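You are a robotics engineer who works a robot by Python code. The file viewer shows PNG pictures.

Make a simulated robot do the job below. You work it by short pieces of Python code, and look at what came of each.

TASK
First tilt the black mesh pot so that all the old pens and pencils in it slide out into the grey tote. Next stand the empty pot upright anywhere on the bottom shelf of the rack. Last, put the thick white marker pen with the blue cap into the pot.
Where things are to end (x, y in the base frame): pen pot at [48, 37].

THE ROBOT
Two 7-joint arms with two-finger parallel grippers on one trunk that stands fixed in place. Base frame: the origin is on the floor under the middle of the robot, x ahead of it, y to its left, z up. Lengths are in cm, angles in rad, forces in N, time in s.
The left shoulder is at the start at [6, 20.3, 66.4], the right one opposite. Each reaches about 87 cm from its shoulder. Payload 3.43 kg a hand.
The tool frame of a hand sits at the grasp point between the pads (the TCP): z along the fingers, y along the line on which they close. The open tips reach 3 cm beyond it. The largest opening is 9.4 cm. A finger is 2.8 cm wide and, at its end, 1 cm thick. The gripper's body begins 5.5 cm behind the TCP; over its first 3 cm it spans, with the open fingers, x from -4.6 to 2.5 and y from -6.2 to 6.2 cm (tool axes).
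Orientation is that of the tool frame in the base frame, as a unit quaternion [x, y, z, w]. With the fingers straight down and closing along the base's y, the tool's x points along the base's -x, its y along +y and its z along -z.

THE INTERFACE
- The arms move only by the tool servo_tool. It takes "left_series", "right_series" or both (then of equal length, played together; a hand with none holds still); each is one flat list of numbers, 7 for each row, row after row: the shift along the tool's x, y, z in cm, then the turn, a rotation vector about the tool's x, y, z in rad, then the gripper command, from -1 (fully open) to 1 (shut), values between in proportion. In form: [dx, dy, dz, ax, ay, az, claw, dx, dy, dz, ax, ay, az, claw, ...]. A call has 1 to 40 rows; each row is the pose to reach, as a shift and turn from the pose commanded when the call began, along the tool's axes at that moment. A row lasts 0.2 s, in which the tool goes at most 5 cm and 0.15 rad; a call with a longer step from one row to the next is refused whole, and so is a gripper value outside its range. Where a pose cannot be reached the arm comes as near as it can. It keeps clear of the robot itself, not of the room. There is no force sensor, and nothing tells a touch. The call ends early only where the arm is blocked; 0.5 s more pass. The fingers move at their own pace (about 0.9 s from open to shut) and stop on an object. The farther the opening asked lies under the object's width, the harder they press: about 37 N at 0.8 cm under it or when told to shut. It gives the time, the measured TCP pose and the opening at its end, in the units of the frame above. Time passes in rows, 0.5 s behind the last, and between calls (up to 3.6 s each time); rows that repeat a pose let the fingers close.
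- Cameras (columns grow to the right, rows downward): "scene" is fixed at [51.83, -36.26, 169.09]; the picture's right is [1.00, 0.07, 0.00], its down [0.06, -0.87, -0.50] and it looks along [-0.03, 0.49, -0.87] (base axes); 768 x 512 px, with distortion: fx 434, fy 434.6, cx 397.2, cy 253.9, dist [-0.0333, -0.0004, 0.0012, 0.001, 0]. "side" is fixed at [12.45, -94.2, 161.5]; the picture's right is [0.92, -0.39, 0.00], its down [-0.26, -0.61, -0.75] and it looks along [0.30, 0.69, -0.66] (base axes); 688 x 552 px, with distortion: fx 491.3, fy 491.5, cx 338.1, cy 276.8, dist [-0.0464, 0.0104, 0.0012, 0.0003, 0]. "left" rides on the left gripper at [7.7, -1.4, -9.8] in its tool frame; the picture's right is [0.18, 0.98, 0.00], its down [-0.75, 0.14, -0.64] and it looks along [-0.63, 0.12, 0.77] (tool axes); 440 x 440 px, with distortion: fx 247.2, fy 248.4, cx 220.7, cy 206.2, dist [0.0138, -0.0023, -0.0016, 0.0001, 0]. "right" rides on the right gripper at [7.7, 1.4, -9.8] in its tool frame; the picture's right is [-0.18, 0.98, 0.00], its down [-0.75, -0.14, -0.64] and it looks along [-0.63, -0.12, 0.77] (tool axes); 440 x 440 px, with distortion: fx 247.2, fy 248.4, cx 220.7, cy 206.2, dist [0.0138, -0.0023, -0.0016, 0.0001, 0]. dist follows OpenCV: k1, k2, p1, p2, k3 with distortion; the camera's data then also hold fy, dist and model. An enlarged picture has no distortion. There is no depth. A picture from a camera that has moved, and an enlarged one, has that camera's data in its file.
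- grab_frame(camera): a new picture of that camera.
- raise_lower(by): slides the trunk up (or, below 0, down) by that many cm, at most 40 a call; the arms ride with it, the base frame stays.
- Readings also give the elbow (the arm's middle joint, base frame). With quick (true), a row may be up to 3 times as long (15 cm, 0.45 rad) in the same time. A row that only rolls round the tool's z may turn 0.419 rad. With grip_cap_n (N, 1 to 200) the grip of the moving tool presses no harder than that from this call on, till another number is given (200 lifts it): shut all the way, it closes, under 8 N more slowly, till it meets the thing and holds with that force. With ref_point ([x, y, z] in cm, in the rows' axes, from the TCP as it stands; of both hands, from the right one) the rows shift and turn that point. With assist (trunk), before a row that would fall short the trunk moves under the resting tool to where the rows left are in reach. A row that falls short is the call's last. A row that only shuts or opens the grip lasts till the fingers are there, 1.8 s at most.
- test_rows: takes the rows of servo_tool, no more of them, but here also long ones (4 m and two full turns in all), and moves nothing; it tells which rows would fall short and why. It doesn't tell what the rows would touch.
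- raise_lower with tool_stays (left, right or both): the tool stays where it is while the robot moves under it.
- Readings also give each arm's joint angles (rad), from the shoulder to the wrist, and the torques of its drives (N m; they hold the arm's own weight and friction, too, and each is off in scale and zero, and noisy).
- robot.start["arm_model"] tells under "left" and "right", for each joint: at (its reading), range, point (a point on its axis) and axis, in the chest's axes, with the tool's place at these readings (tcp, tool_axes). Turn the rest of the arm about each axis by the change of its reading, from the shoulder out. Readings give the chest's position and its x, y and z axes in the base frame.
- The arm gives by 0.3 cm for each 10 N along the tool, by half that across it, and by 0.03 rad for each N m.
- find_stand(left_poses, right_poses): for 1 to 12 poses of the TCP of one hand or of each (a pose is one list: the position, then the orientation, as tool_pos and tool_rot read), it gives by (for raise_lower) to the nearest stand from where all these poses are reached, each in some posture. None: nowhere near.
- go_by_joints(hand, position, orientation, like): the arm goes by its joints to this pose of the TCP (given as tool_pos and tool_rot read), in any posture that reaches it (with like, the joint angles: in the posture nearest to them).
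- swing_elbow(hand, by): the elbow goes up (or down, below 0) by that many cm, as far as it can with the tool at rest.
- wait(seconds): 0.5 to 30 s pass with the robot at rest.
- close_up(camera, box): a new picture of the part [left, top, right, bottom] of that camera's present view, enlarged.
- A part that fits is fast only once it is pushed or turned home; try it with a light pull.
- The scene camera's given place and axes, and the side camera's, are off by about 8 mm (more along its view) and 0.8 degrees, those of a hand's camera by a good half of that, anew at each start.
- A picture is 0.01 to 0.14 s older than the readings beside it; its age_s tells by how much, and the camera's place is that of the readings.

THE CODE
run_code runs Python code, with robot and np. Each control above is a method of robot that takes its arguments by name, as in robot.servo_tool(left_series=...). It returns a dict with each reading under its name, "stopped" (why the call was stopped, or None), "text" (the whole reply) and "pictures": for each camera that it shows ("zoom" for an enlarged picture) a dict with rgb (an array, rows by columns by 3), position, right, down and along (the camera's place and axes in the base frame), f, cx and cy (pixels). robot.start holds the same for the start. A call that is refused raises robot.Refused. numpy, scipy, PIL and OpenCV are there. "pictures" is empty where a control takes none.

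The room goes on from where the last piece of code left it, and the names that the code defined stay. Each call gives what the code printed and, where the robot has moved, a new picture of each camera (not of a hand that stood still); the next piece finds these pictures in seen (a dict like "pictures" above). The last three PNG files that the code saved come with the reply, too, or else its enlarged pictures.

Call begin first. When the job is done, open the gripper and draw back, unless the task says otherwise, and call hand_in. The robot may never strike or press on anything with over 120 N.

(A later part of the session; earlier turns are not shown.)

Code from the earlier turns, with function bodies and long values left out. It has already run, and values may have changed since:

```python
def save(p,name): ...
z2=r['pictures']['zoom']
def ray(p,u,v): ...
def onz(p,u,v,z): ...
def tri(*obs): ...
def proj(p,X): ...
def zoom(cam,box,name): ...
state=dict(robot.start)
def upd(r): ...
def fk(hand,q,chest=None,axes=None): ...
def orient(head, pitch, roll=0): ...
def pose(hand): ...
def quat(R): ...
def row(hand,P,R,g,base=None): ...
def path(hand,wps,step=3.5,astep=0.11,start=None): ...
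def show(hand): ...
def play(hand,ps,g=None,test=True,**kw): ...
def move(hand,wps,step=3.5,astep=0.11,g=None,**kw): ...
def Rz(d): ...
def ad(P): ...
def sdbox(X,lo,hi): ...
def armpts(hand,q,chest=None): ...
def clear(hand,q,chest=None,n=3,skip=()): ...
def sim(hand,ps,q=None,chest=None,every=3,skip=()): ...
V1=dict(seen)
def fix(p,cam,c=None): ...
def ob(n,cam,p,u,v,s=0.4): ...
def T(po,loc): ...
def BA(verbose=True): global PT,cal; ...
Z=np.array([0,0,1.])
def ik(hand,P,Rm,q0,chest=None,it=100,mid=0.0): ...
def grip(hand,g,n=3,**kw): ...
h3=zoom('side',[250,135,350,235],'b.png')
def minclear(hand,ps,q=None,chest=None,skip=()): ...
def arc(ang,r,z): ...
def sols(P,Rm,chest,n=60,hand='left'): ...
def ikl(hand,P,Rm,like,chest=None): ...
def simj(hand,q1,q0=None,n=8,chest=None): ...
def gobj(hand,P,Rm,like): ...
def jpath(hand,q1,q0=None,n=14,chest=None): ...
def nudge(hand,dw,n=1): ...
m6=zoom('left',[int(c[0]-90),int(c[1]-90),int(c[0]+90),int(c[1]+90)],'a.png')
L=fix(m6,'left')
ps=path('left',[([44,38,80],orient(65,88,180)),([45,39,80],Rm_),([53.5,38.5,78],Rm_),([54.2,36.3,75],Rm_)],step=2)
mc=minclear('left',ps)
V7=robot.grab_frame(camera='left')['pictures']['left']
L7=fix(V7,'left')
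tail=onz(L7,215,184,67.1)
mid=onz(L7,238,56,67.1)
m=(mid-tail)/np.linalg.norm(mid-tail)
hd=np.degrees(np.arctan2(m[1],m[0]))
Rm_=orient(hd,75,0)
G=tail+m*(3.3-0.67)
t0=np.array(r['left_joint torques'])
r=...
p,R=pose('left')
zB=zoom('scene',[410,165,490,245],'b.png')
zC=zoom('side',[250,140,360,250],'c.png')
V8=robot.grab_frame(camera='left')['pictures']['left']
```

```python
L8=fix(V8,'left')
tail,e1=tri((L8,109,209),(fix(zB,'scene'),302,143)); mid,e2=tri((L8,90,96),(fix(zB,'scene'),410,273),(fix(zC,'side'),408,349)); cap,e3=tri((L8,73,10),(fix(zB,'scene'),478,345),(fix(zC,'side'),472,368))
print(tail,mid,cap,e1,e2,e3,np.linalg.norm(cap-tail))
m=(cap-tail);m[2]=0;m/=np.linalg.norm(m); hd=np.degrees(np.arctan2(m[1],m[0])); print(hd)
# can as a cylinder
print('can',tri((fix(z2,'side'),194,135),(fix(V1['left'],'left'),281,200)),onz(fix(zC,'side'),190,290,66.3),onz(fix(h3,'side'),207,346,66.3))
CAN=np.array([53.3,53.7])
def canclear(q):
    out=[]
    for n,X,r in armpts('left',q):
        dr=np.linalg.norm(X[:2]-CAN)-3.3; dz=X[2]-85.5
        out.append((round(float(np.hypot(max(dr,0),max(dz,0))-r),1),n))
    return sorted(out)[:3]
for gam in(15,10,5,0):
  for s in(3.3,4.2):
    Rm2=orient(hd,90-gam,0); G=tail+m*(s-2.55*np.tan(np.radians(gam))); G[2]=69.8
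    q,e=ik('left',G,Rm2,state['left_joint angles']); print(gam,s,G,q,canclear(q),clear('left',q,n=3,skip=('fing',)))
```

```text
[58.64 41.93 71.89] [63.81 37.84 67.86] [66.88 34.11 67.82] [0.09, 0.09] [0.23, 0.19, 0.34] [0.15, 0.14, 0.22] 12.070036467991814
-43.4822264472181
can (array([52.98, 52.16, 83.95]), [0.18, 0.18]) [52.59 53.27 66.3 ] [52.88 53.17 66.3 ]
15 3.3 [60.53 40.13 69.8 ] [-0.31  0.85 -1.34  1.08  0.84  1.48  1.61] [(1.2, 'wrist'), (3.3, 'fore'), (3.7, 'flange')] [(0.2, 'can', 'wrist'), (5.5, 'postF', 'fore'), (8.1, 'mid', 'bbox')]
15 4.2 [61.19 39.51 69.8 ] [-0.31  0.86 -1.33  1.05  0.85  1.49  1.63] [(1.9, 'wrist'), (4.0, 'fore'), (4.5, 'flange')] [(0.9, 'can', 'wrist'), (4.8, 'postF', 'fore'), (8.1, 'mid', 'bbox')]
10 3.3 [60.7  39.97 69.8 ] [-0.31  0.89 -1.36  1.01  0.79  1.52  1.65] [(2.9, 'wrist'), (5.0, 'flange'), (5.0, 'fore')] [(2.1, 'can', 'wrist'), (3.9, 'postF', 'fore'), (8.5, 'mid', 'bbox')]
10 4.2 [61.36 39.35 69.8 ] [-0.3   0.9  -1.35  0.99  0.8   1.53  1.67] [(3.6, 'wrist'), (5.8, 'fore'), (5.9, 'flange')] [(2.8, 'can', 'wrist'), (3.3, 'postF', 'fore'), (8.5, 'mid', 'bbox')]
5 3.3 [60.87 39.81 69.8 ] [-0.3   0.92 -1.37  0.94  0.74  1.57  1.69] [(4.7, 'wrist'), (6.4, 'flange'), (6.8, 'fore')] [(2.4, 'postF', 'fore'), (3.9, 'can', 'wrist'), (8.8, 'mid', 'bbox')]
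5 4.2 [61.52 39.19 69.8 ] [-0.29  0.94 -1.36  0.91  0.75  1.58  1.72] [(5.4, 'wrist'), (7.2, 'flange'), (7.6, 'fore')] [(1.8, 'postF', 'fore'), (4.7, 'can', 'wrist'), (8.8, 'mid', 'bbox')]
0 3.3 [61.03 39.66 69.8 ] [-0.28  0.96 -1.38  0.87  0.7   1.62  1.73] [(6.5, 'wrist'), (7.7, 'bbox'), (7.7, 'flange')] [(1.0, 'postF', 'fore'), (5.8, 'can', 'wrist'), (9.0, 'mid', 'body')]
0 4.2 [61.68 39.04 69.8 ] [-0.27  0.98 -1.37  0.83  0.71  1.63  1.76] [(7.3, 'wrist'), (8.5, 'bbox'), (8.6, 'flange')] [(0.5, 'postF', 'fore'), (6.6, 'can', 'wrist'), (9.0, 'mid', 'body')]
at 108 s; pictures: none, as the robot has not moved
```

```python
tail=onz(L8,109,210,67.2); mid=onz(L8,90,96,67.2); cap=onz(L8,73,8,67.2); print(tail,mid,cap,np.linalg.norm(cap-tail))
m=(cap-tail);m/=np.linalg.norm(m); hd=np.degrees(np.arctan2(m[1],m[0])); print(hd)
CAN=np.array([53.0,53.2])
Rm2=orient(hd,80,0); G=tail+m*(3.6-0.45); G[2]=0
ps=path('left',[(G+75.5*Z,Rm2)],step=1.3); q=sim('left',ps,every=2); mc=minclear('left',ps); print(mc)
q2,e=ik('left',G+69.8*Z,Rm2,q); print(canclear(q2),clear('left',q2,skip=('fing',)))
if mc[0]>2.3: play('left',ps)
V9=robot.grab_frame(camera='left')['pictures']['left']; PO9=pose('left')
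zC=zoom('side',[250,120,370,240],'c.png')
print(clear('left',state['left_joint angles']))
```

```text
[58.65 45.07 67.2 ] [64.2  37.89 67.2 ] [67.35 34.   67.2 ] 14.084566562363632
-51.831378002402545
0 [55.09 36.4  75.75] [-0.53  0.69 -1.4   1.21  0.67  1.56  1.41] e0.00 el [27. 22. 94.] [(4.5, 'postF', 'cam'), (5.2, 'can', 'flange')]
2 [56.66 38.17 75.68] [-0.42  0.73 -1.36  1.08  0.69  1.61  1.45] e0.00 el [29. 23. 92.] [(4.0, 'can', 'flange'), (5.6, 'postF', 'fing')]
4 [58.24 39.94 75.61] [-0.3   0.78 -1.33  0.94  0.72  1.66  1.5 ] e0.00 el [31. 25. 90.] [(3.3, 'can', 'flange'), (6.2, 'postF', 'fore')]
6 [59.81 41.71 75.54] [-0.17  0.83 -1.29  0.76  0.76  1.72  1.57] e0.00 el [32. 27. 88.] [(3.1, 'can', 'flange'), (6.3, 'mid', 'fing')]
7 [60.6 42.6 75.5] [-0.09  0.86 -1.26  0.64  0.78  1.76  1.62] e0.00 el [33. 28. 87.] [(3.1, 'can', 'flange'), (6.2, 'mid', 'fing')]
(3.1, 'can', 'flange')
[(0.6, 'wrist'), (2.3, 'flange'), (2.6, 'fore')] [(0.5, 'can', 'wrist'), (6.1, 'postF', 'fore'), (8.5, 'mid', 'bbox')]
left tcp [60.65 42.76 75.3 ] z [ 0.11 -0.13 -0.99] x [ 0.61 -0.77  0.17] open 4.7 
  q [-0.1   0.85 -1.27  0.65  0.77  1.75  1.61] elbow [33.23, 28.27, 86.55] chest [0.15, -0.01, 66.42] 
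  tq [-7.76, -17.94, -2.49, -4.93, 0.23, -0.11, -0.08]
[(3.1, 'can', 'bbox'), (6.3, 'mid', 'fing'), (7.2, 'postF', 'fore')]
at 110 s; pictures: scene, left, side, c.png
```

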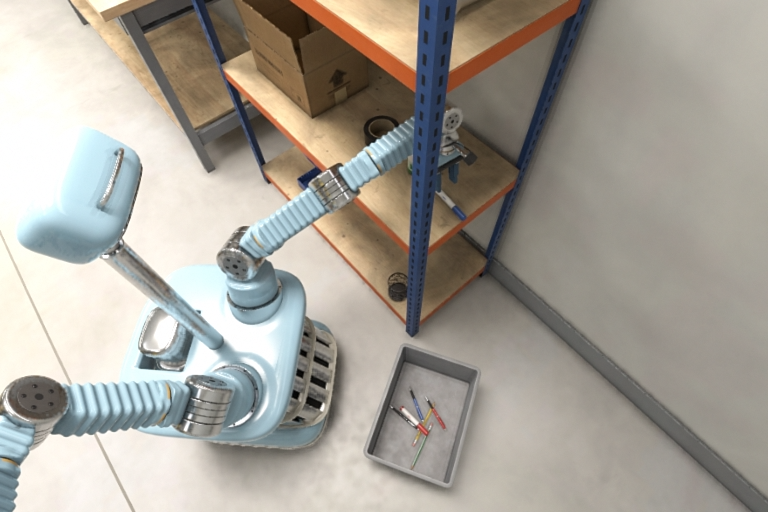

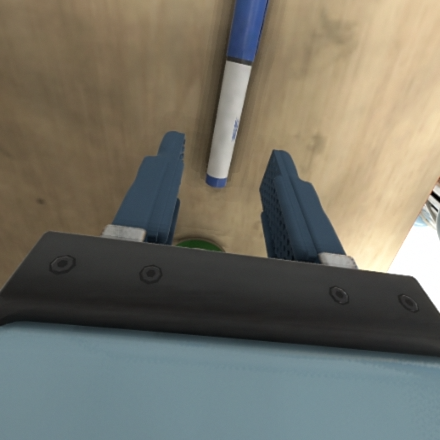

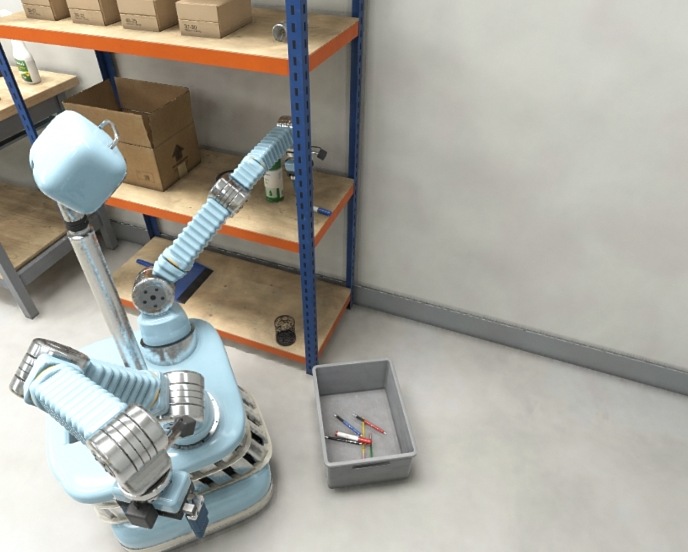

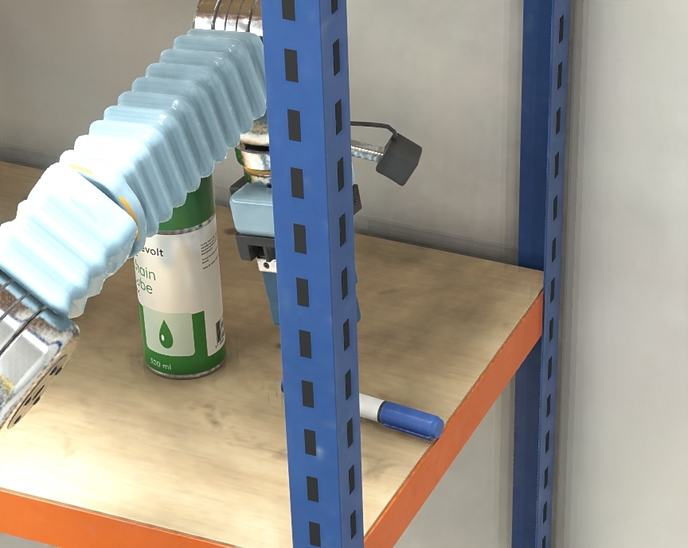

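```python
L9=fix(V9,'left')
t2=tri((L9,216,185),(L8,109,210)); m2=tri((L9,238,62),(L8,90,96)); print(t2,m2)
tail=onz(L9,216,185,67.2); mid=onz(L9,238,62,67.2); m=(mid-tail)/np.linalg.norm(mid-tail); hd=np.degrees(np.arctan2(m[1],m[0])); print(tail,mid,hd)
Rm2=orient(hd,86,0); G=tail+m*(4.3-0.18); G[2]=0
ps=path('left',[(G+74.5*Z,Rm2),(G+71.5*Z,Rm2)],step=0.9,astep=0.04); q=sim('left',ps,every=2); mc=minclear('left',ps,skip=('fing',)); print(mc)
q2,e=ik('left',G+69.7*Z,Rm2,q); print(canclear(q2),clear('left',q2,skip=('fing',)))
if mc[0]>2.3: play('left',ps)
zC=zoom('side',[250,120,370,240],'c.png')
print(clear('left',state['left_joint angles']),canclear(state['left_joint angles']))
```

```text
(array([58.65, 44.85, 67.52]), [0.01, 0.01]) (array([64.24, 37.91, 67.09]), [0.01, 0.01])
[58.54 44.95 67.2 ] [64.25 37.91 67.2 ] -50.94031912026809
0 [60.81 42.42 75.03] [-0.11  0.88 -1.28  0.63  0.76  1.76  1.63] e0.00 el [33. 28. 86.] [(3.7, 'can', 'flange'), (5.7, 'mid', 'fing')]
2 [61.14 41.75 74.5 ] [-0.12  0.91 -1.29  0.6   0.73  1.77  1.66] e0.00 el [34. 27. 86.] [(4.8, 'postF', 'fore'), (4.9, 'can', 'bbox')]
4 [61.14 41.75 73.  ] [-0.16  0.91 -1.31  0.69  0.72  1.72  1.63] e0.00 el [34. 26. 86.] [(3.7, 'mid', 'fing'), (4.5, 'postF', 'fore')]
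6 [61.14 41.75 71.5 ] [-0.18  0.92 -1.32  0.77  0.72  1.67  1.6 ] e0.00 el [34. 26. 86.] [(2.2, 'mid', 'fing'), (4.2, 'postF', 'fore')]
(3.7, 'can', 'flange')
[(3.3, 'wrist'), (4.8, 'flange'), (5.0, 'bbox')] [(3.2, 'can', 'wrist'), (3.9, 'postF', 'fore'), (8.8, 'mid', 'bbox')]
left tcp [61.09 41.67 71.65] z [ 0.05 -0.06 -1.  ] x [ 0.62 -0.78  0.08] open 4.7 
  q [-0.19  0.9  -1.3   0.77  0.71  1.66  1.61] elbow [33.89, 25.59, 85.98] chest [0.15, -0.03, 66.43] 
  tq [-7.59, -17.81, -3.36, -5.32, 0.03, 0.04, -0.01]
[(2.7, 'mid', 'fing'), (4.3, 'postF', 'fore'), (4.5, 'can', 'wrist')] [(4.6, 'wrist'), (4.8, 'flange'), (5.1, 'bbox')]
at 111 s; pictures: scene, left, side, c.png
```

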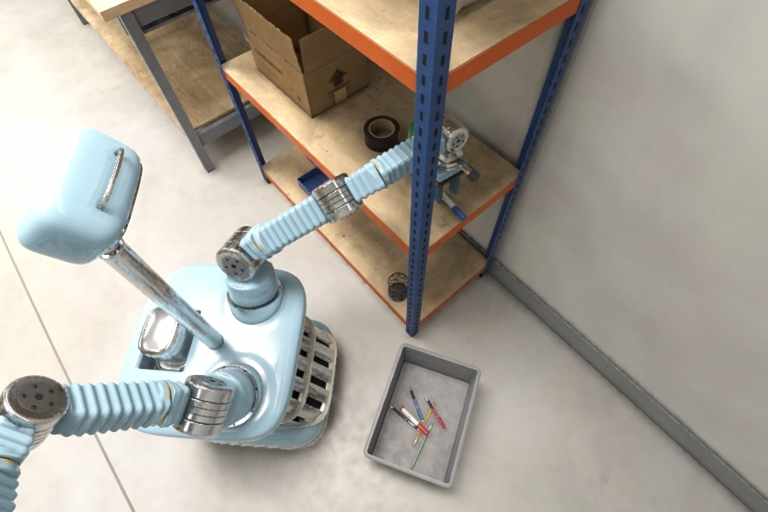

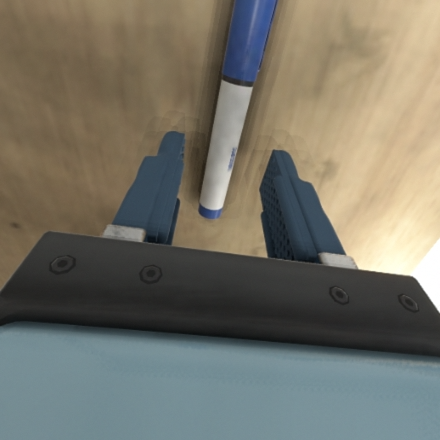

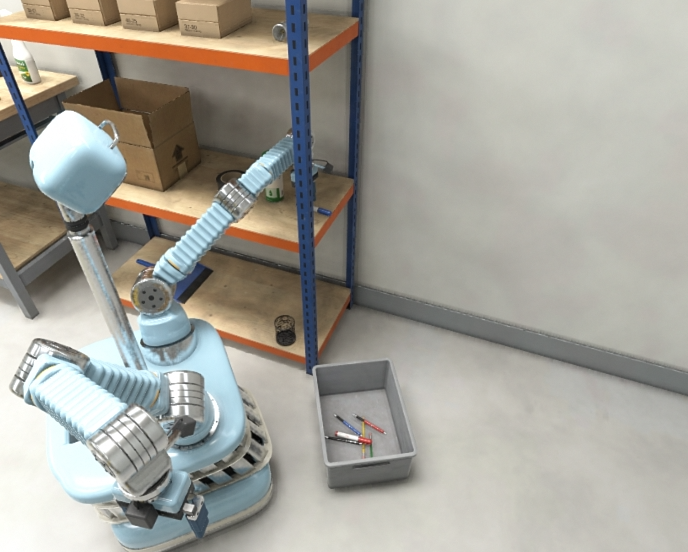

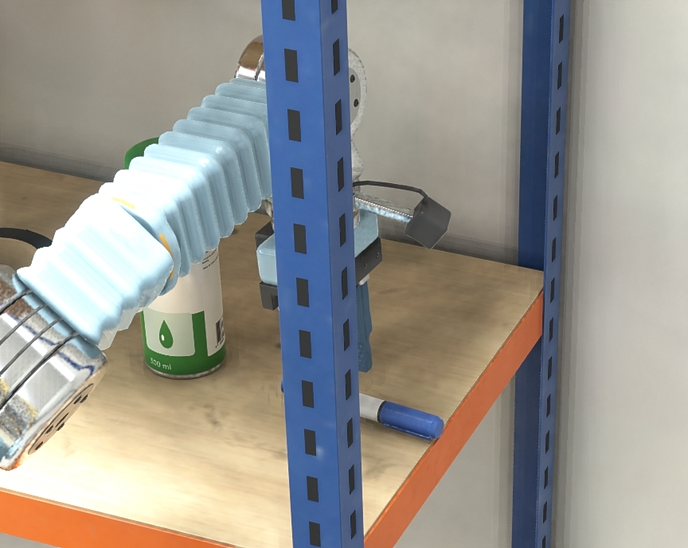

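```python
move('left',[(G+69.82*Z,Rm2)],step=0.6)
print(clear('left',state['left_joint angles']),canclear(state['left_joint angles']))
```

```text
left tcp [61.28 41.84 69.94] z [ 0.04 -0.05 -1.  ] x [ 0.63 -0.77  0.07] open 4.7 
  q [-0.2   0.93 -1.32  0.8   0.72  1.64  1.59] elbow [34.28, 25.11, 85.65] chest [0.12, -0.06, 66.16] 
  tq [-7.46, -17.88, -3.6, -5.25, 0.09, -0.01, -0.03]
[(0.7, 'mid', 'fing'), (3.6, 'can', 'wrist'), (3.9, 'postF', 'fore')] [(3.7, 'wrist'), (4.9, 'flange'), (5.2, 'bbox')]
at 113 s; pictures: scene, left, side
```

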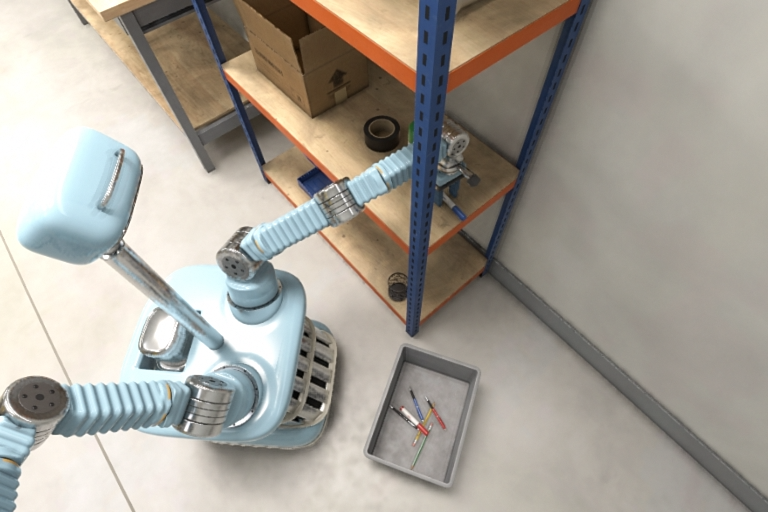

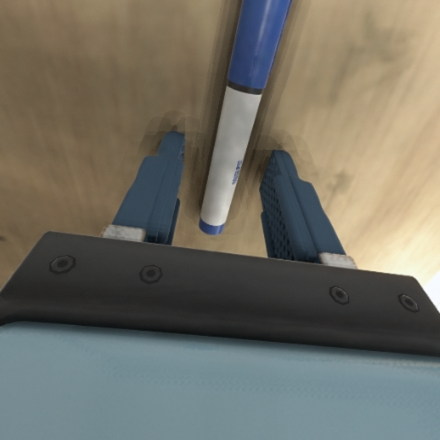

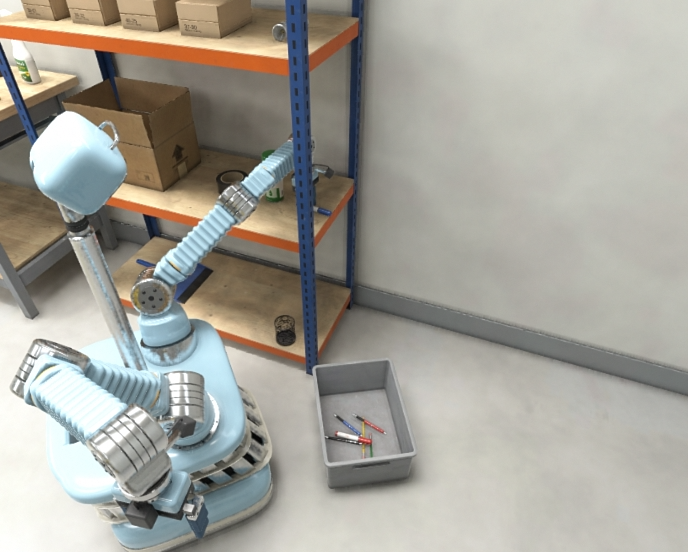

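```python
nudge('left',[-0.08,-0.06,-0.12])
grip('left',1,6,grip_cap_n=20)
POm=pose('left'); Vm=robot.grab_frame(camera='left')['pictures']['left']; save(Vm,'a.png')
print(state['left_opening'])
if 1.2<state['left_opening']<2.3:
    move('left',[(POm[0]+4.5*Z,Rm2)],step=0.8)
zC=zoom('scene',[410,140,500,235],'c.png')
```

```text
None [61.26 41.68 69.89] [-7.77, -17.42, -3.64, -5.04, 0.0, -0.09, -0.07] 4.7
None opening 1.57
1.57
left tcp [61.13 41.73 74.13] z [ 0.05 -0.06 -1.  ] x [ 0.63 -0.78  0.07] open 1.57 
  q [-0.13  0.9  -1.29  0.61  0.72  1.77  1.66] elbow [33.79, 27.32, 85.59] chest [0.12, -0.05, 66.17] 
  tq [-7.22, -17.72, -2.49, -5.32, 0.16, 0.06, 0.01]
at 118 s; pictures: scene, left, side, a.png, c.png
```

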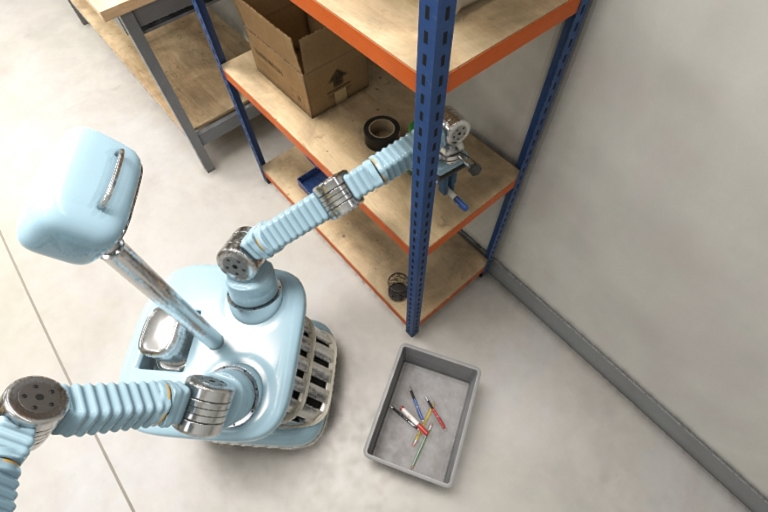

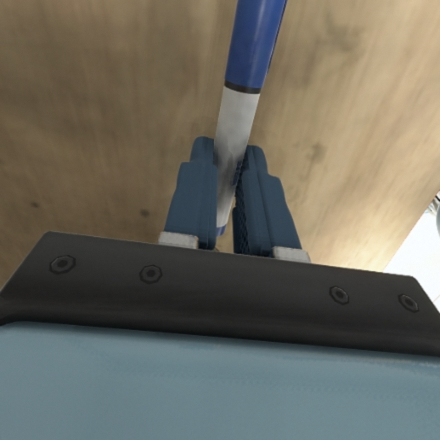

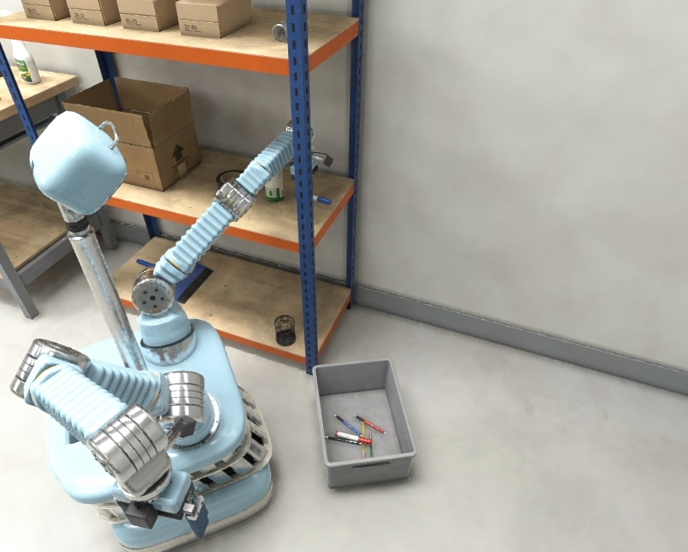

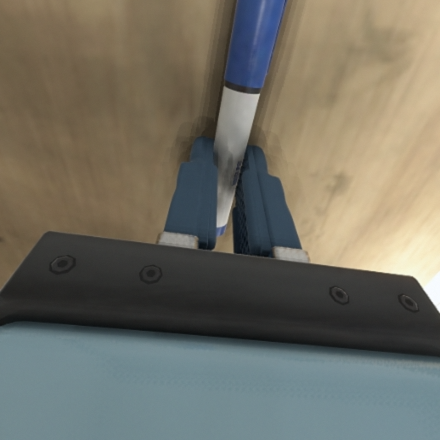

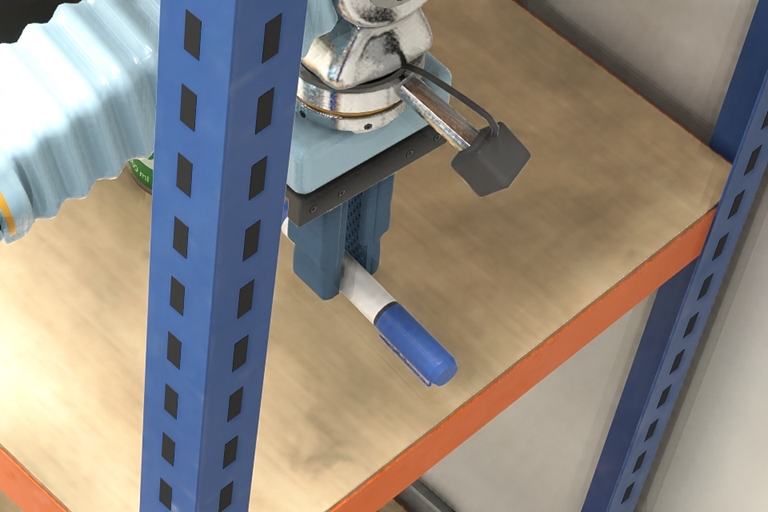

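```python
mt=POm[1].T@(tail-POm[0]); mdir=POm[1].T@m; mt[1]=0; mdir[1]=0; mdir/=np.linalg.norm(mdir); mc_=mt+14.0*mdir; print(mt,mc_,mdir)
_armpts=armpts
def armpts(hand,q,chest=None):
    L=[l for l in _armpts(hand,q,chest) if l[0]!='fing']; p,R,_,_=fk(hand,q,chest)
    for y in(-1.5,1.5):
        for z in(-4,-1,2): L.append(('fing',p+R@[0,y,z],1.4))
    for t in np.linspace(0.05,0.95,5): L.append(('marker',p+R@(mt+(mc_-mt)*t),1.1))
    return L
wps=[([56,40.5,79],Rm2),([47,40.5,81],Rm2),([39,36,81],Rm2),([37,30,81],orient(30,88,180)),([37,20,80],orient(0,88,180)),([42,8,66],orient(-15,85,180))]
ps=path('left',wps,step=2.2,astep=0.09); q=sim('left',ps,every=3); mc=minclear('left',ps); print(mc)
if mc[0]>2.5: play('left',ps)
```

```text
[-4.35  0.    2.39] [9.62 0.   3.28] [1.   0.   0.06]
0 [59.85 41.42 75.35] [-0.19  0.87 -1.32  0.7   0.7   1.75  1.63] e0.00 el [33. 26. 87.] [(4.2, 'can', 'bbox'), (4.7, 'postF', 'fore')]
3 [56.  40.5 79. ] [-0.35  0.77 -1.4   0.87  0.61  1.75  1.59] e0.00 el [30. 24. 91.] [(3.5, 'can', 'bbox'), (5.6, 'postF', 'fore')]
6 [50.6 40.5 80.2] [-0.58  0.66 -1.53  1.14  0.5   1.66  1.51] e0.00 el [26. 22. 95.] [(3.2, 'can', 'body'), (4.5, 'postF', 'marker')]
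9 [45.4 39.6 81. ] [-0.84  0.56 -1.7   1.36  0.39  1.59  1.5 ] e0.00 el [21. 20. 98.] [(4.2, 'postF', 'marker'), (6.0, 'can', 'body')]
12 [40.6 36.9 81. ] [-1.17  0.55 -1.95  1.57  0.32  1.53  1.51] e0.00 el [16. 17. 99.] [(5.6, 'postF', 'marker'), (11.0, 'can', 'body')]
15 [38.8 35.4 81. ] [-1.33  0.53 -2.03  1.65  0.27  1.51  1.38] e0.00 el [ 13.  17. 100.] [(7.1, 'postF', 'cam'), (11.2, 'top', 'wrist')]
18 [38.5 34.5 81. ] [-1.42  0.5  -2.03  1.67  0.21  1.5   1.2 ] e0.00 el [ 12.  17. 100.] [(8.0, 'postF', 'cam'), (11.3, 'mid', 'marker')]
21 [38.2 33.6 81. ] [-1.51  0.46 -2.04  1.69  0.15  1.48  1.02] e0.00 el [ 10.  18. 101.] [(9.1, 'postF', 'wrist'), (11.4, 'mid', 'marker')]
24 [37.9 32.7 81. ] [-1.6   0.43 -2.06  1.71  0.09  1.47  0.83] e0.00 el [  9.  19. 101.] [(8.8, 'postF', 'body'), (11.5, 'mid', 'marker')]
27 [37.6 31.8 81. ] [-1.69  0.41 -2.08  1.73  0.05  1.46  0.64] e0.00 el [  8.  20. 101.] [(8.5, 'postF', 'body'), (11.6, 'mid', 'marker')]
30 [37.3 30.9 81. ] [-1.77  0.4  -2.1   1.75  0.01  1.45  0.44] e0.00 el [  7.  20. 101.] [(8.8, 'postF', 'body'), (11.8, 'mid', 'marker')]
33 [37. 30. 81.] [-1.85  0.39 -2.13  1.77 -0.01  1.44  0.23] e0.00 el [  6.  20. 101.] [(9.1, 'postF', 'wrist'), (12.0, 'mid', 'marker')]
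36 [37.  25.  80.5] [-1.93  0.4  -2.07  1.82  0.01  1.43  0.1 ] e0.00 el [  5.  20. 101.] [(9.3, 'postF', 'bbox'), (13.1, 'mid', 'marker')]
39 [37. 20. 80.] [-1.99  0.39 -1.96  1.85  0.01  1.41 -0.01] e0.00 el [  4.  20. 101.] [(9.8, 'postF', 'wrist'), (15.2, 'mid', 'marker')]
42 [38.67 16.   75.33] [-1.87  0.32 -1.7   1.94 -0.03  1.25  0.08] e0.00 el [  6.  21. 101.] [(9.6, 'postF', 'wrist'), (13.9, 'mid', 'marker')]
45 [40.33 12.   70.67] [-1.61  0.38 -1.4   2.    0.03  1.08  0.02] e0.00 el [  9.  18. 101.] [(10.7, 'postF', 'wrist'), (14.3, 'mid', 'marker')]
48 [42.  8. 66.] [-1.43  0.5  -1.19  2.02  0.16  0.94 -0.09] e0.00 el [ 12.  14. 100.] [(12.5, 'postF', 'wrist'), (15.0, 'mid', 'body')]
(3.2, 'can', 'body')
left tcp [41.93  7.83 66.15] z [ 0.08 -0.02 -1.  ] x [-0.96  0.25 -0.08] open 1.57 
  q [-1.45  0.53 -1.22  2.01  0.19  0.95 -0.1 ] elbow [11.27, 13.73, 99.93] chest [-0.05, -0.08, 66.28] 
  tq [-4.02, -6.0, -1.49, -6.34, -0.02, 0.0, 0.0]
at 130 s; pictures: scene, left, side
```

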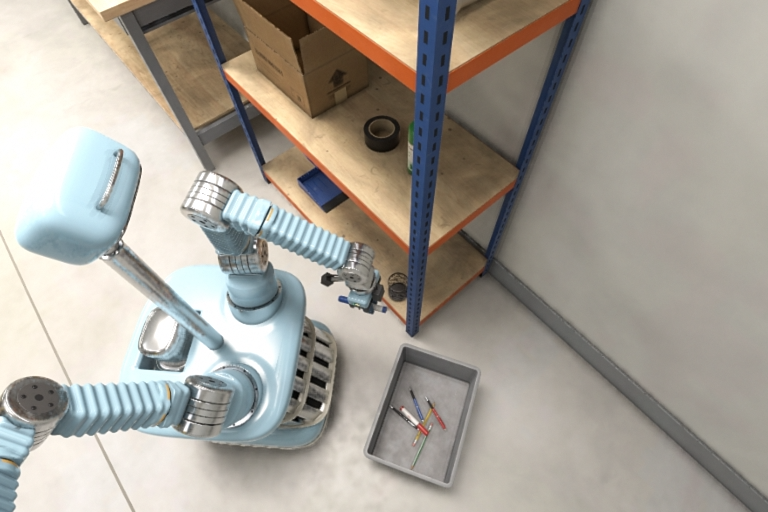

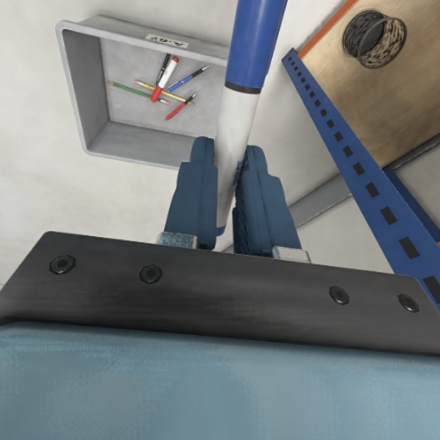

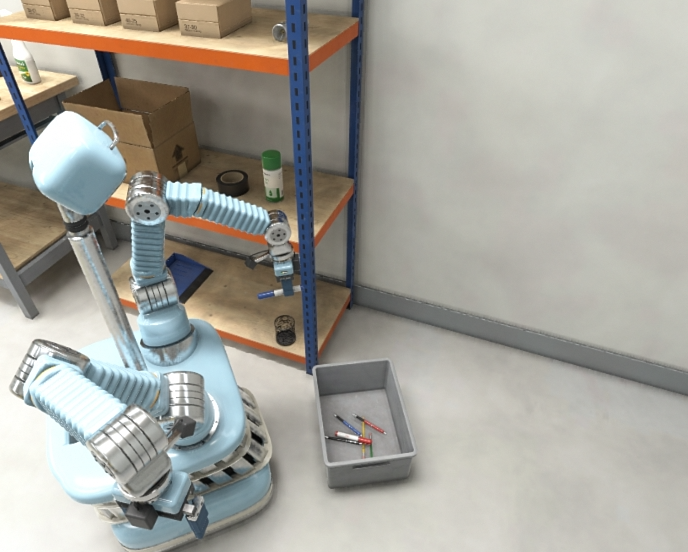

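```python
r=upd(robot.raise_lower(by=-18)); print(r['stopped']); show('left')
qD,e=ikl('left',np.array([50,5,37.]),orient(25,35,180),[-0.72,0.85,-0.15,2.2,1.1,-1.0,-0.35]); print(qD,e)
ps=jpath('left',qD,n=26); q=sim('left',ps,every=3); mc=minclear('left',ps); print(mc)
if mc[0]>4 and play('left',ps):
    Ri=orient(48,28,180); hv2=np.array([np.cos(np.radians(48)),np.sin(np.radians(48)),0])
    PC=np.array([48,37.1,0]); 
    I0=PC-1.9*hv2-Ri@mc_; I0[2]=0; print('tcp xy',I0,'cap rel',Ri@mc_,'tail rel',Ri@mt)
    w=[([44.5,18,34],orient(55,28,180)),([43.5,29,33],orient(54,28,180)),(I0+32.5*Z,Ri),(I0+21*Z,Ri)]
    ps=path('left',w,step=2.2); q=sim('left',ps,every=2)
```

```text
None
left tcp [41.84  7.84 48.16] z [ 0.08 -0.02 -1.  ] x [-0.96  0.25 -0.08] open 1.57 
  q [-1.45  0.53 -1.22  2.01  0.18  0.95 -0.1 ] elbow [11.62, 13.49, 81.94] chest [-0.0, -0.15, 48.27] 
  tq [-3.1, -5.17, -0.99, -5.96, 0.04, -0.18, -0.07]
[-0.74  0.74 -0.13  2.2   1.36 -1.   -0.55] 0.002959191311564538
0 [42.8   6.24 47.55] [-1.42  0.54 -1.18  2.02  0.23  0.88 -0.12] e0.00 el [12. 13. 82.] [(13.3, 'postF', 'wrist'), (13.9, 'mid', 'wrist')]
3 [45.48  2.4  45.6 ] [-1.34  0.56 -1.05  2.04  0.37  0.65 -0.17] e0.00 el [13. 12. 81.] [(14.5, 'postF', 'wrist'), (15.0, 'mid', 'wrist')]
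6 [47.9  -0.56 44.06] [-1.26  0.58 -0.93  2.06  0.5   0.43 -0.22] e0.00 el [15. 12. 81.] [(15.8, 'postF', 'wrist'), (16.3, 'mid', 'wrist')]
9 [50.01 -2.42 42.79] [-1.17  0.61 -0.79  2.09  0.62  0.2  -0.25] e0.00 el [17. 11. 80.] [(17.0, 'postF', 'body'), (17.7, 'mid', 'wrist')]
12 [51.68 -3.09 41.61] [-1.1   0.63 -0.68  2.11  0.69 -0.02 -0.24] e0.00 el [18. 11. 79.] [(17.6, 'postF', 'body'), (19.4, 'mid', 'wrist')]
15 [52.76 -2.6  40.43] [-1.09  0.69 -0.65  2.13  0.75 -0.2  -0.17] e0.00 el [19.  9. 79.] [(17.7, 'postF', 'body'), (21.2, 'mid', 'wrist')]
18 [53.06 -1.07 39.24] [-1.16  0.78 -0.71  2.15  0.86 -0.31 -0.13] e0.00 el [18.  6. 77.] [(17.4, 'postF', 'body'), (23.2, 'mid', 'wrist')]
21 [52.41  1.23 38.11] [-1.27  0.9  -0.81  2.17  1.06 -0.35 -0.15] e0.00 el [17.  2. 76.] [(17.1, 'postF', 'body'), (24.8, 'mid', 'body')]
24 [50.77  4.02 37.21] [-1.4   1.05 -0.94  2.2   1.41 -0.32 -0.31] e0.00 el [14. -3. 73.] [(14.7, 'postF', 'fing'), (25.1, 'mid', 'bbox')]
25 [50.  5. 37.] [-1.43  1.09 -0.96  2.2   1.57 -0.32 -0.43] e0.00 el [13. -4. 72.] [(13.8, 'postF', 'fing'), (25.1, 'mid', 'bbox')]
(13.3, 'postF', 'wrist')
left tcp [50.12  5.14 37.12] z [ 0.75  0.34 -0.57] x [-0.52 -0.24 -0.82] open 1.57 
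  q [-1.43  1.08 -0.96  2.21  1.56 -0.33 -0.43] elbow [13.49, -3.35, 72.39] chest [0.04, -0.07, 48.16] 
  tq [-3.13, -12.5, -4.36, -3.89, -0.09, -1.02, -0.05]
tcp xy [47.81 36.89  0.  ] cap rel [ -1.08  -1.2  -10.03] tail rel [2.78 3.09 2.72]
0 [49.32  6.98 36.67] [-1.43  1.09 -0.96  2.23  1.61 -0.36 -0.42] e0.00 el [13. -4. 72.] [(11.9, 'postF', 'marker'), (24.4, 'bot', 'marker')]
2 [47.71 10.65 35.78] [-1.41  1.12 -0.95  2.27  1.73 -0.43 -0.42] e0.00 el [14. -4. 71.] [(8.4, 'postF', 'marker'), (21.6, 'pot', 'marker')]
4 [46.11 14.33 34.89] [-1.37  1.15 -0.94  2.3   1.82 -0.49 -0.39] e0.00 el [15. -5. 70.] [(6.1, 'postF', 'marker'), (18.0, 'pot', 'marker')]
6 [44.5 18.  34. ] [-1.31  1.18 -0.93  2.32  1.91 -0.54 -0.36] e0.00 el [17. -5. 69.] [(4.8, 'postF', 'marker'), (14.5, 'pot', 'marker')]
8 [44.17 21.67 33.67] [-1.32  1.27 -1.05  2.39  1.71 -0.38 -0.17] e0.00 el [17. -7. 67.] [(3.6, 'postF', 'marker'), (11.3, 'pot', 'marker')]
10 [43.83 25.33 33.33] [-1.27  1.32 -1.11  2.45  1.29 -0.32  0.22] e0.00 el [19. -7. 66.] [(3.7, 'postF', 'fing'), (8.4, 'pot', 'marker')]
12 [43.5 29.  33. ] [-1.12  1.21 -1.08  2.49  1.01 -0.48  0.39] e0.00 el [23. -3. 68.] [(5.6, 'postF', 'fing'), (6.2, 'pot', 'marker')]
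14 [45.23 32.16 32.8 ] [-0.97  1.13 -1.08  2.47  0.8  -0.59  0.45] e0.00 el [27.  2. 69.] [(3.6, 'pot', 'marker'), (4.4, 'postF', 'body')]
16 [46.95 35.31 32.6 ] [-0.83  1.08 -1.08  2.43  0.63 -0.67  0.48] e0.00 el [29.  6. 69.] [(2.6, 'pot', 'marker'), (3.4, 'postF', 'body')]
18 [47.81 36.89 30.58] [-0.72  1.1  -1.04  2.39  0.56 -0.73  0.52] e0.00 el [32.  8. 68.] [(0.6, 'pot', 'marker'), (3.6, 'postF', 'body')]
20 [47.81 36.89 26.75] [-0.64  1.2  -0.96  2.35  0.58 -0.8   0.57] e0.00 el [34.  8. 64.] [(-3.2, 'pot', 'marker'), (3.6, 'postF', 'body')]
22 [47.81 36.89 22.92] [-0.57  1.3  -0.89  2.3   0.61 -0.84  0.61] e0.00 el [36.  8. 60.] [(-4.2, 'pot', 'marker'), (2.9, 'bot', 'marker')]
23 [47.81 36.89 21.  ] [-0.54  1.35 -0.87  2.26  0.63 -0.86  0.62] e0.00 el [37.  8. 58.] [(-5.1, 'pot', 'marker'), (1.0, 'bot', 'marker')]
at 138 s; pictures: scene, right, left, side
```

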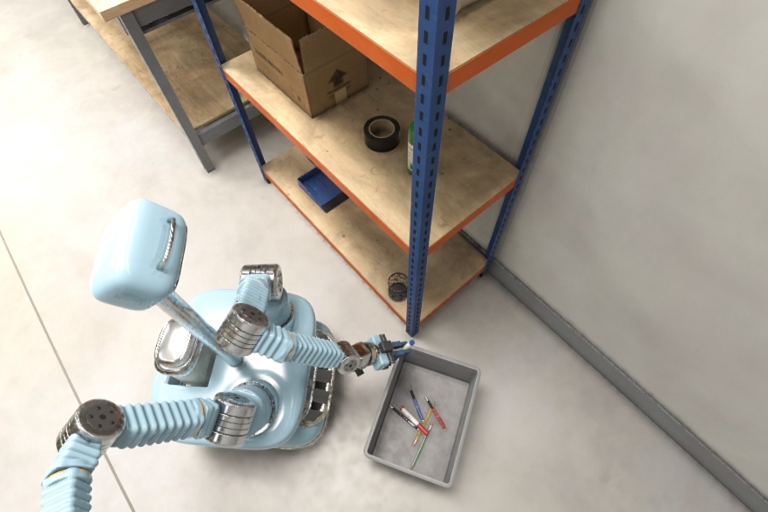

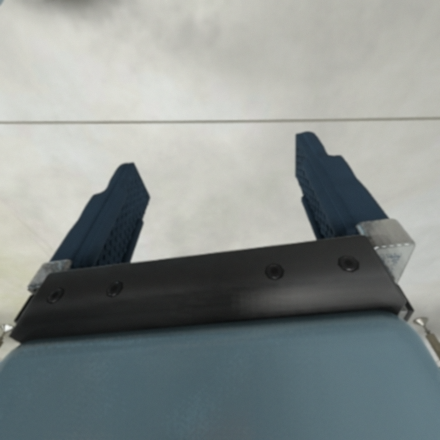

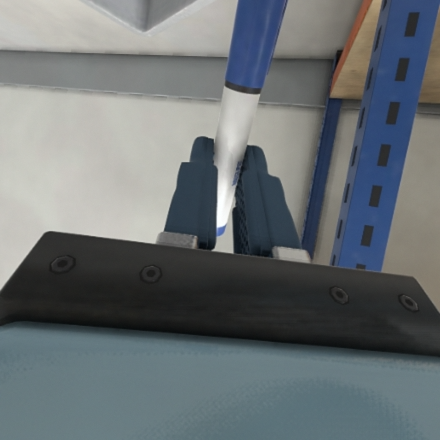

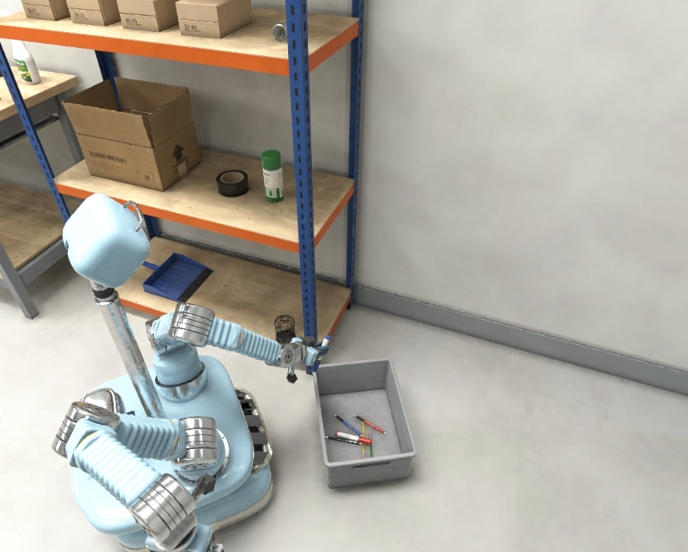

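```python
r=upd(robot.swing_elbow(hand='left',by=2.5)); show('left')
Ri=orient(45,25,180); hv2=np.array([np.cos(np.radians(45)),np.sin(np.radians(45)),0])
I0=PC-0.9*hv2
w=[([44,18,34],orient(55,26,180)),([43.2,29,33],orient(53,25,180)),(I0+32.5*Z,Ri)]
ps=path('left',w,step=2.0); q=sim('left',ps,every=2); mc=minclear('left',ps); print(mc)
sim('left',path('left',[(I0+21*Z,Ri)],start=ps[-1]),q,skip=('marker','fing'),every=1)
if mc[0]>2.0: play('left',ps)
za=zoom('scene',[350,235,440,325],'a.png'); zb=zoom('side',[245,270,335,365],'b.png')
```

```text
left tcp [50.12  5.1  37.12] z [ 0.75  0.34 -0.57] x [-0.52 -0.24 -0.82] open 1.57 
  q [-1.33  0.97 -0.82  2.21  1.5  -0.48 -0.44] elbow [15.93, -0.33, 74.36] chest [-0.06, -0.0, 48.36] 
  tq [-3.64, -12.17, -3.2, -3.98, -0.28, -0.98, 0.0]
0 [49.35  6.71 36.73] [-1.32  0.99 -0.82  2.23  1.54 -0.51 -0.41] e0.00 el [16. -1. 74.] [(12.2, 'postF', 'marker'), (24.6, 'bot', 'marker')]
2 [47.82  9.94 35.95] [-1.32  1.02 -0.83  2.26  1.62 -0.57 -0.37] e0.00 el [16. -2. 73.] [(9.1, 'postF', 'marker'), (22.3, 'bot', 'marker')]
4 [46.3  13.16 35.17] [-1.3   1.06 -0.83  2.29  1.7  -0.62 -0.33] e0.00 el [17. -2. 72.] [(6.9, 'postF', 'marker'), (19.0, 'pot', 'marker')]
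6 [44.77 16.39 34.39] [-1.27  1.1  -0.83  2.32  1.77 -0.66 -0.28] e0.00 el [18. -3. 71.] [(5.7, 'postF', 'marker'), (15.9, 'pot', 'marker')]
8 [43.87 19.83 33.83] [-1.24  1.14 -0.87  2.36  1.72 -0.62 -0.18] e0.00 el [19. -3. 70.] [(4.4, 'postF', 'marker'), (12.7, 'pot', 'marker')]
10 [43.6 23.5 33.5] [-1.22  1.19 -0.95  2.43  1.47 -0.55  0.04] e0.00 el [20. -4. 69.] [(3.9, 'postF', 'fing'), (9.6, 'pot', 'marker')]
12 [43.33 27.17 33.17] [-1.13  1.18 -0.98  2.48  1.19 -0.58  0.27] e0.00 el [23. -2. 69.] [(4.7, 'postF', 'fing'), (7.0, 'pot', 'marker')]
14 [44.03 30.49 32.9 ] [-0.99  1.14 -1.    2.5   0.94 -0.68  0.4 ] e0.00 el [26.  1. 69.] [(4.6, 'pot', 'marker'), (6.1, 'postF', 'body')]
16 [45.7  33.48 32.7 ] [-0.86  1.1  -1.02  2.48  0.72 -0.77  0.46] e0.00 el [29.  4. 69.] [(2.7, 'pot', 'marker'), (4.5, 'postF', 'body')]
18 [47.36 36.46 32.5 ] [-0.73  1.06 -1.04  2.45  0.53 -0.83  0.49] e0.00 el [31.  8. 69.] [(2.5, 'pot', 'marker'), (4.2, 'postF', 'body')]
(2.5, 'pot', 'marker')
0 [47.36 36.46 29.62] [-0.67  1.14 -0.97  2.42  0.55 -0.88  0.54] e0.00 el [33.  8. 66.] [(4.2, 'postF', 'body'), (9.4, 'pot', 'cam')]
1 [47.36 36.46 26.75] [-0.61  1.22 -0.92  2.38  0.58 -0.93  0.57] e0.00 el [35.  8. 63.] [(4.2, 'postF', 'body'), (7.8, 'pot', 'cam')]
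2 [47.36 36.46 23.88] [-0.56  1.3  -0.87  2.34  0.6  -0.96  0.6 ] e0.00 el [36.  8. 60.] [(4.2, 'postF', 'body'), (5.9, 'pot', 'body')]
3 [47.36 36.46 21.  ] [-0.51  1.37 -0.83  2.28  0.64 -0.99  0.62] e0.00 el [37.  8. 58.] [(3.4, 'pot', 'body'), (4.2, 'postF', 'body')]
left tcp [47.14 36.46 32.15] z [ 0.63  0.64 -0.43] x [-0.3 -0.3 -0.9] open 1.57 
  q [-0.72  1.04 -1.02  2.46  0.56 -0.85  0.46] elbow [31.14, 8.84, 69.16] chest [0.17, -0.05, 48.17] 
  tq [-4.92, -10.78, -3.54, -1.87, 0.28, -1.12, 0.02]
at 143 s; pictures: scene, left, side, a.png, b.png
```

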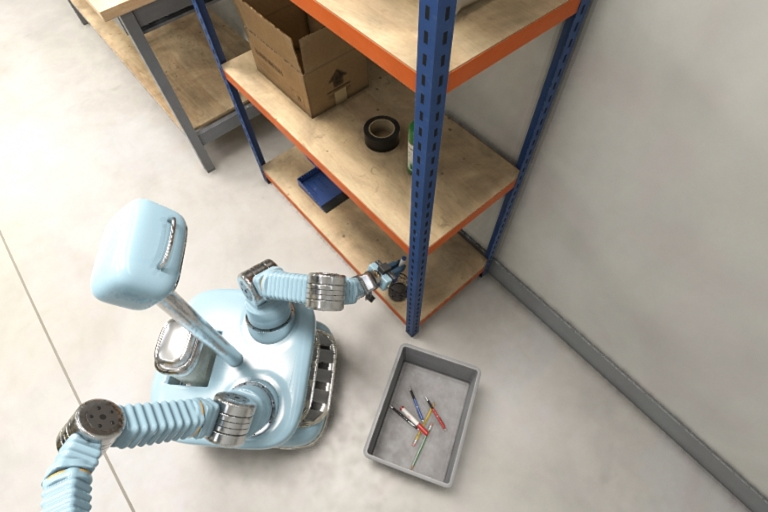

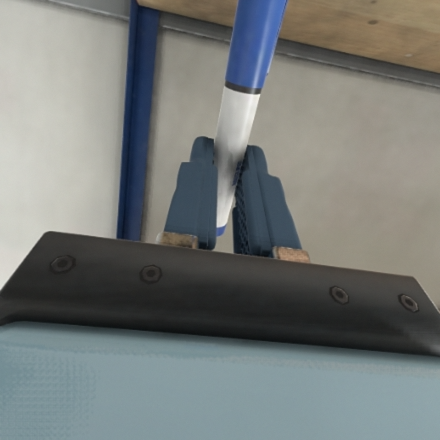

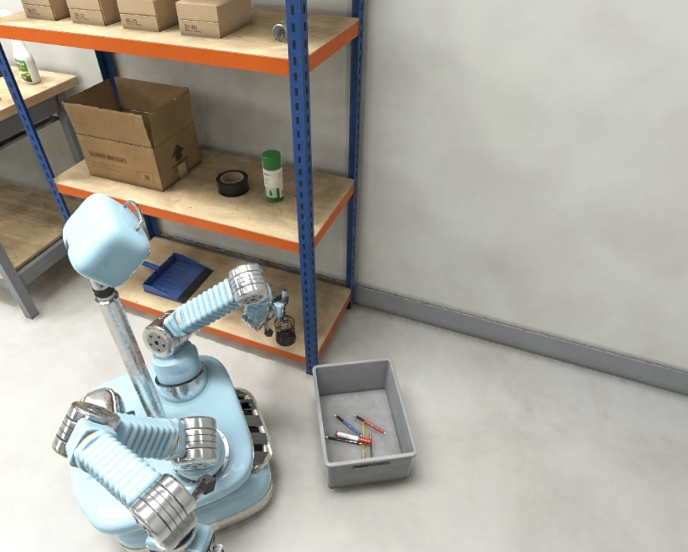

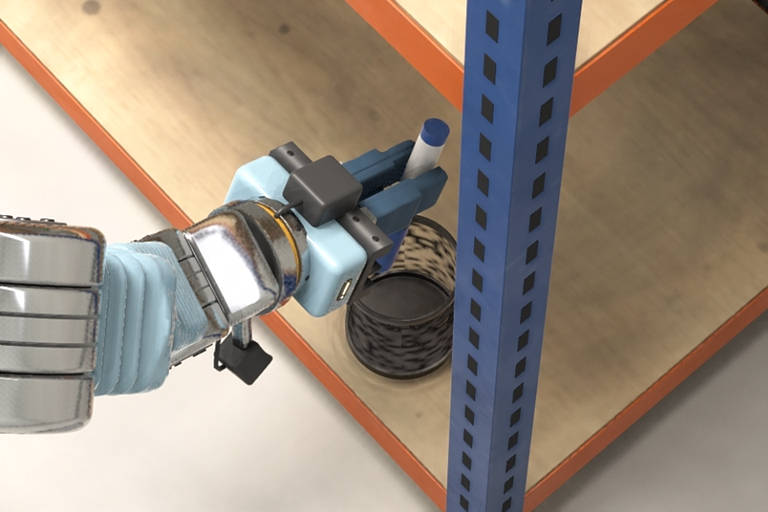

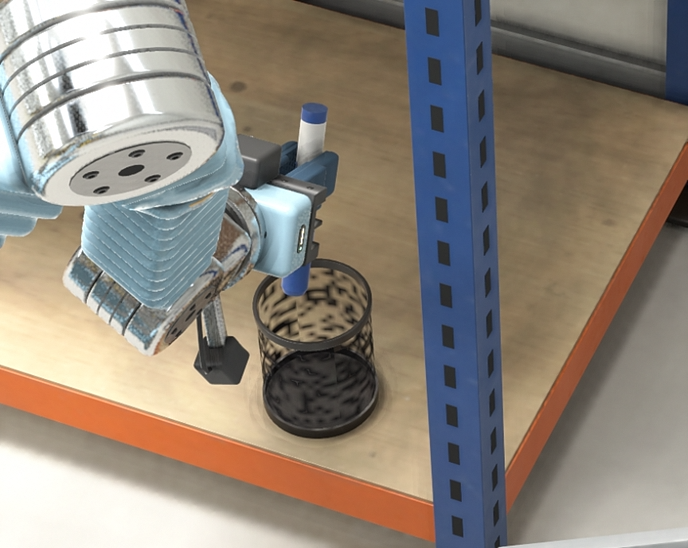

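```python
PO=pose('left')
print('rim',tri((fix(za,'scene'),403,268),(fix(zb,'side'),312,303)))
print('tail seen',tri((fix(za,'scene'),435,127),(fix(zb,'side'),314,109)),'model',T(PO,mt))
print('cap model',T(PO,mc_),proj(fix(zb,'side'),T(PO,mc_)),proj(fix(za,'scene'),T(PO,mc_)))
move('left',[(I0+0.4*hv2+29*Z,Ri),(I0+0.2*hv2+25*Z,Ri)],step=0.9)
za=zoom('scene',[360,245,430,315],'a.png'); zb=zoom('side',[250,285,325,360],'b.png')
```

```text
rim (array([47.93, 37.46, 18.63]), [0.08, 0.08])
tail seen (array([49.84, 39.63, 34.39]), [0.01, 0.01]) model [49.97 39.31 35.07]
cap model [46.3  35.67 22.06] [[295.59 293.31]] [[376.25 267.38]]
left tcp [47.77 36.33 25.05] z [ 0.64  0.64 -0.43] x [-0.3  -0.31 -0.9 ] open 1.57 
  q [-0.58  1.24 -0.88  2.36  0.59 -0.95  0.57] elbow [35.46, 8.51, 62.34] chest [0.17, -0.05, 48.16] 
  tq [-5.56, -13.9, -4.1, -0.21, 0.38, -1.0, -0.01]
at 145 s; pictures: scene, left, side, a.png, b.png
```

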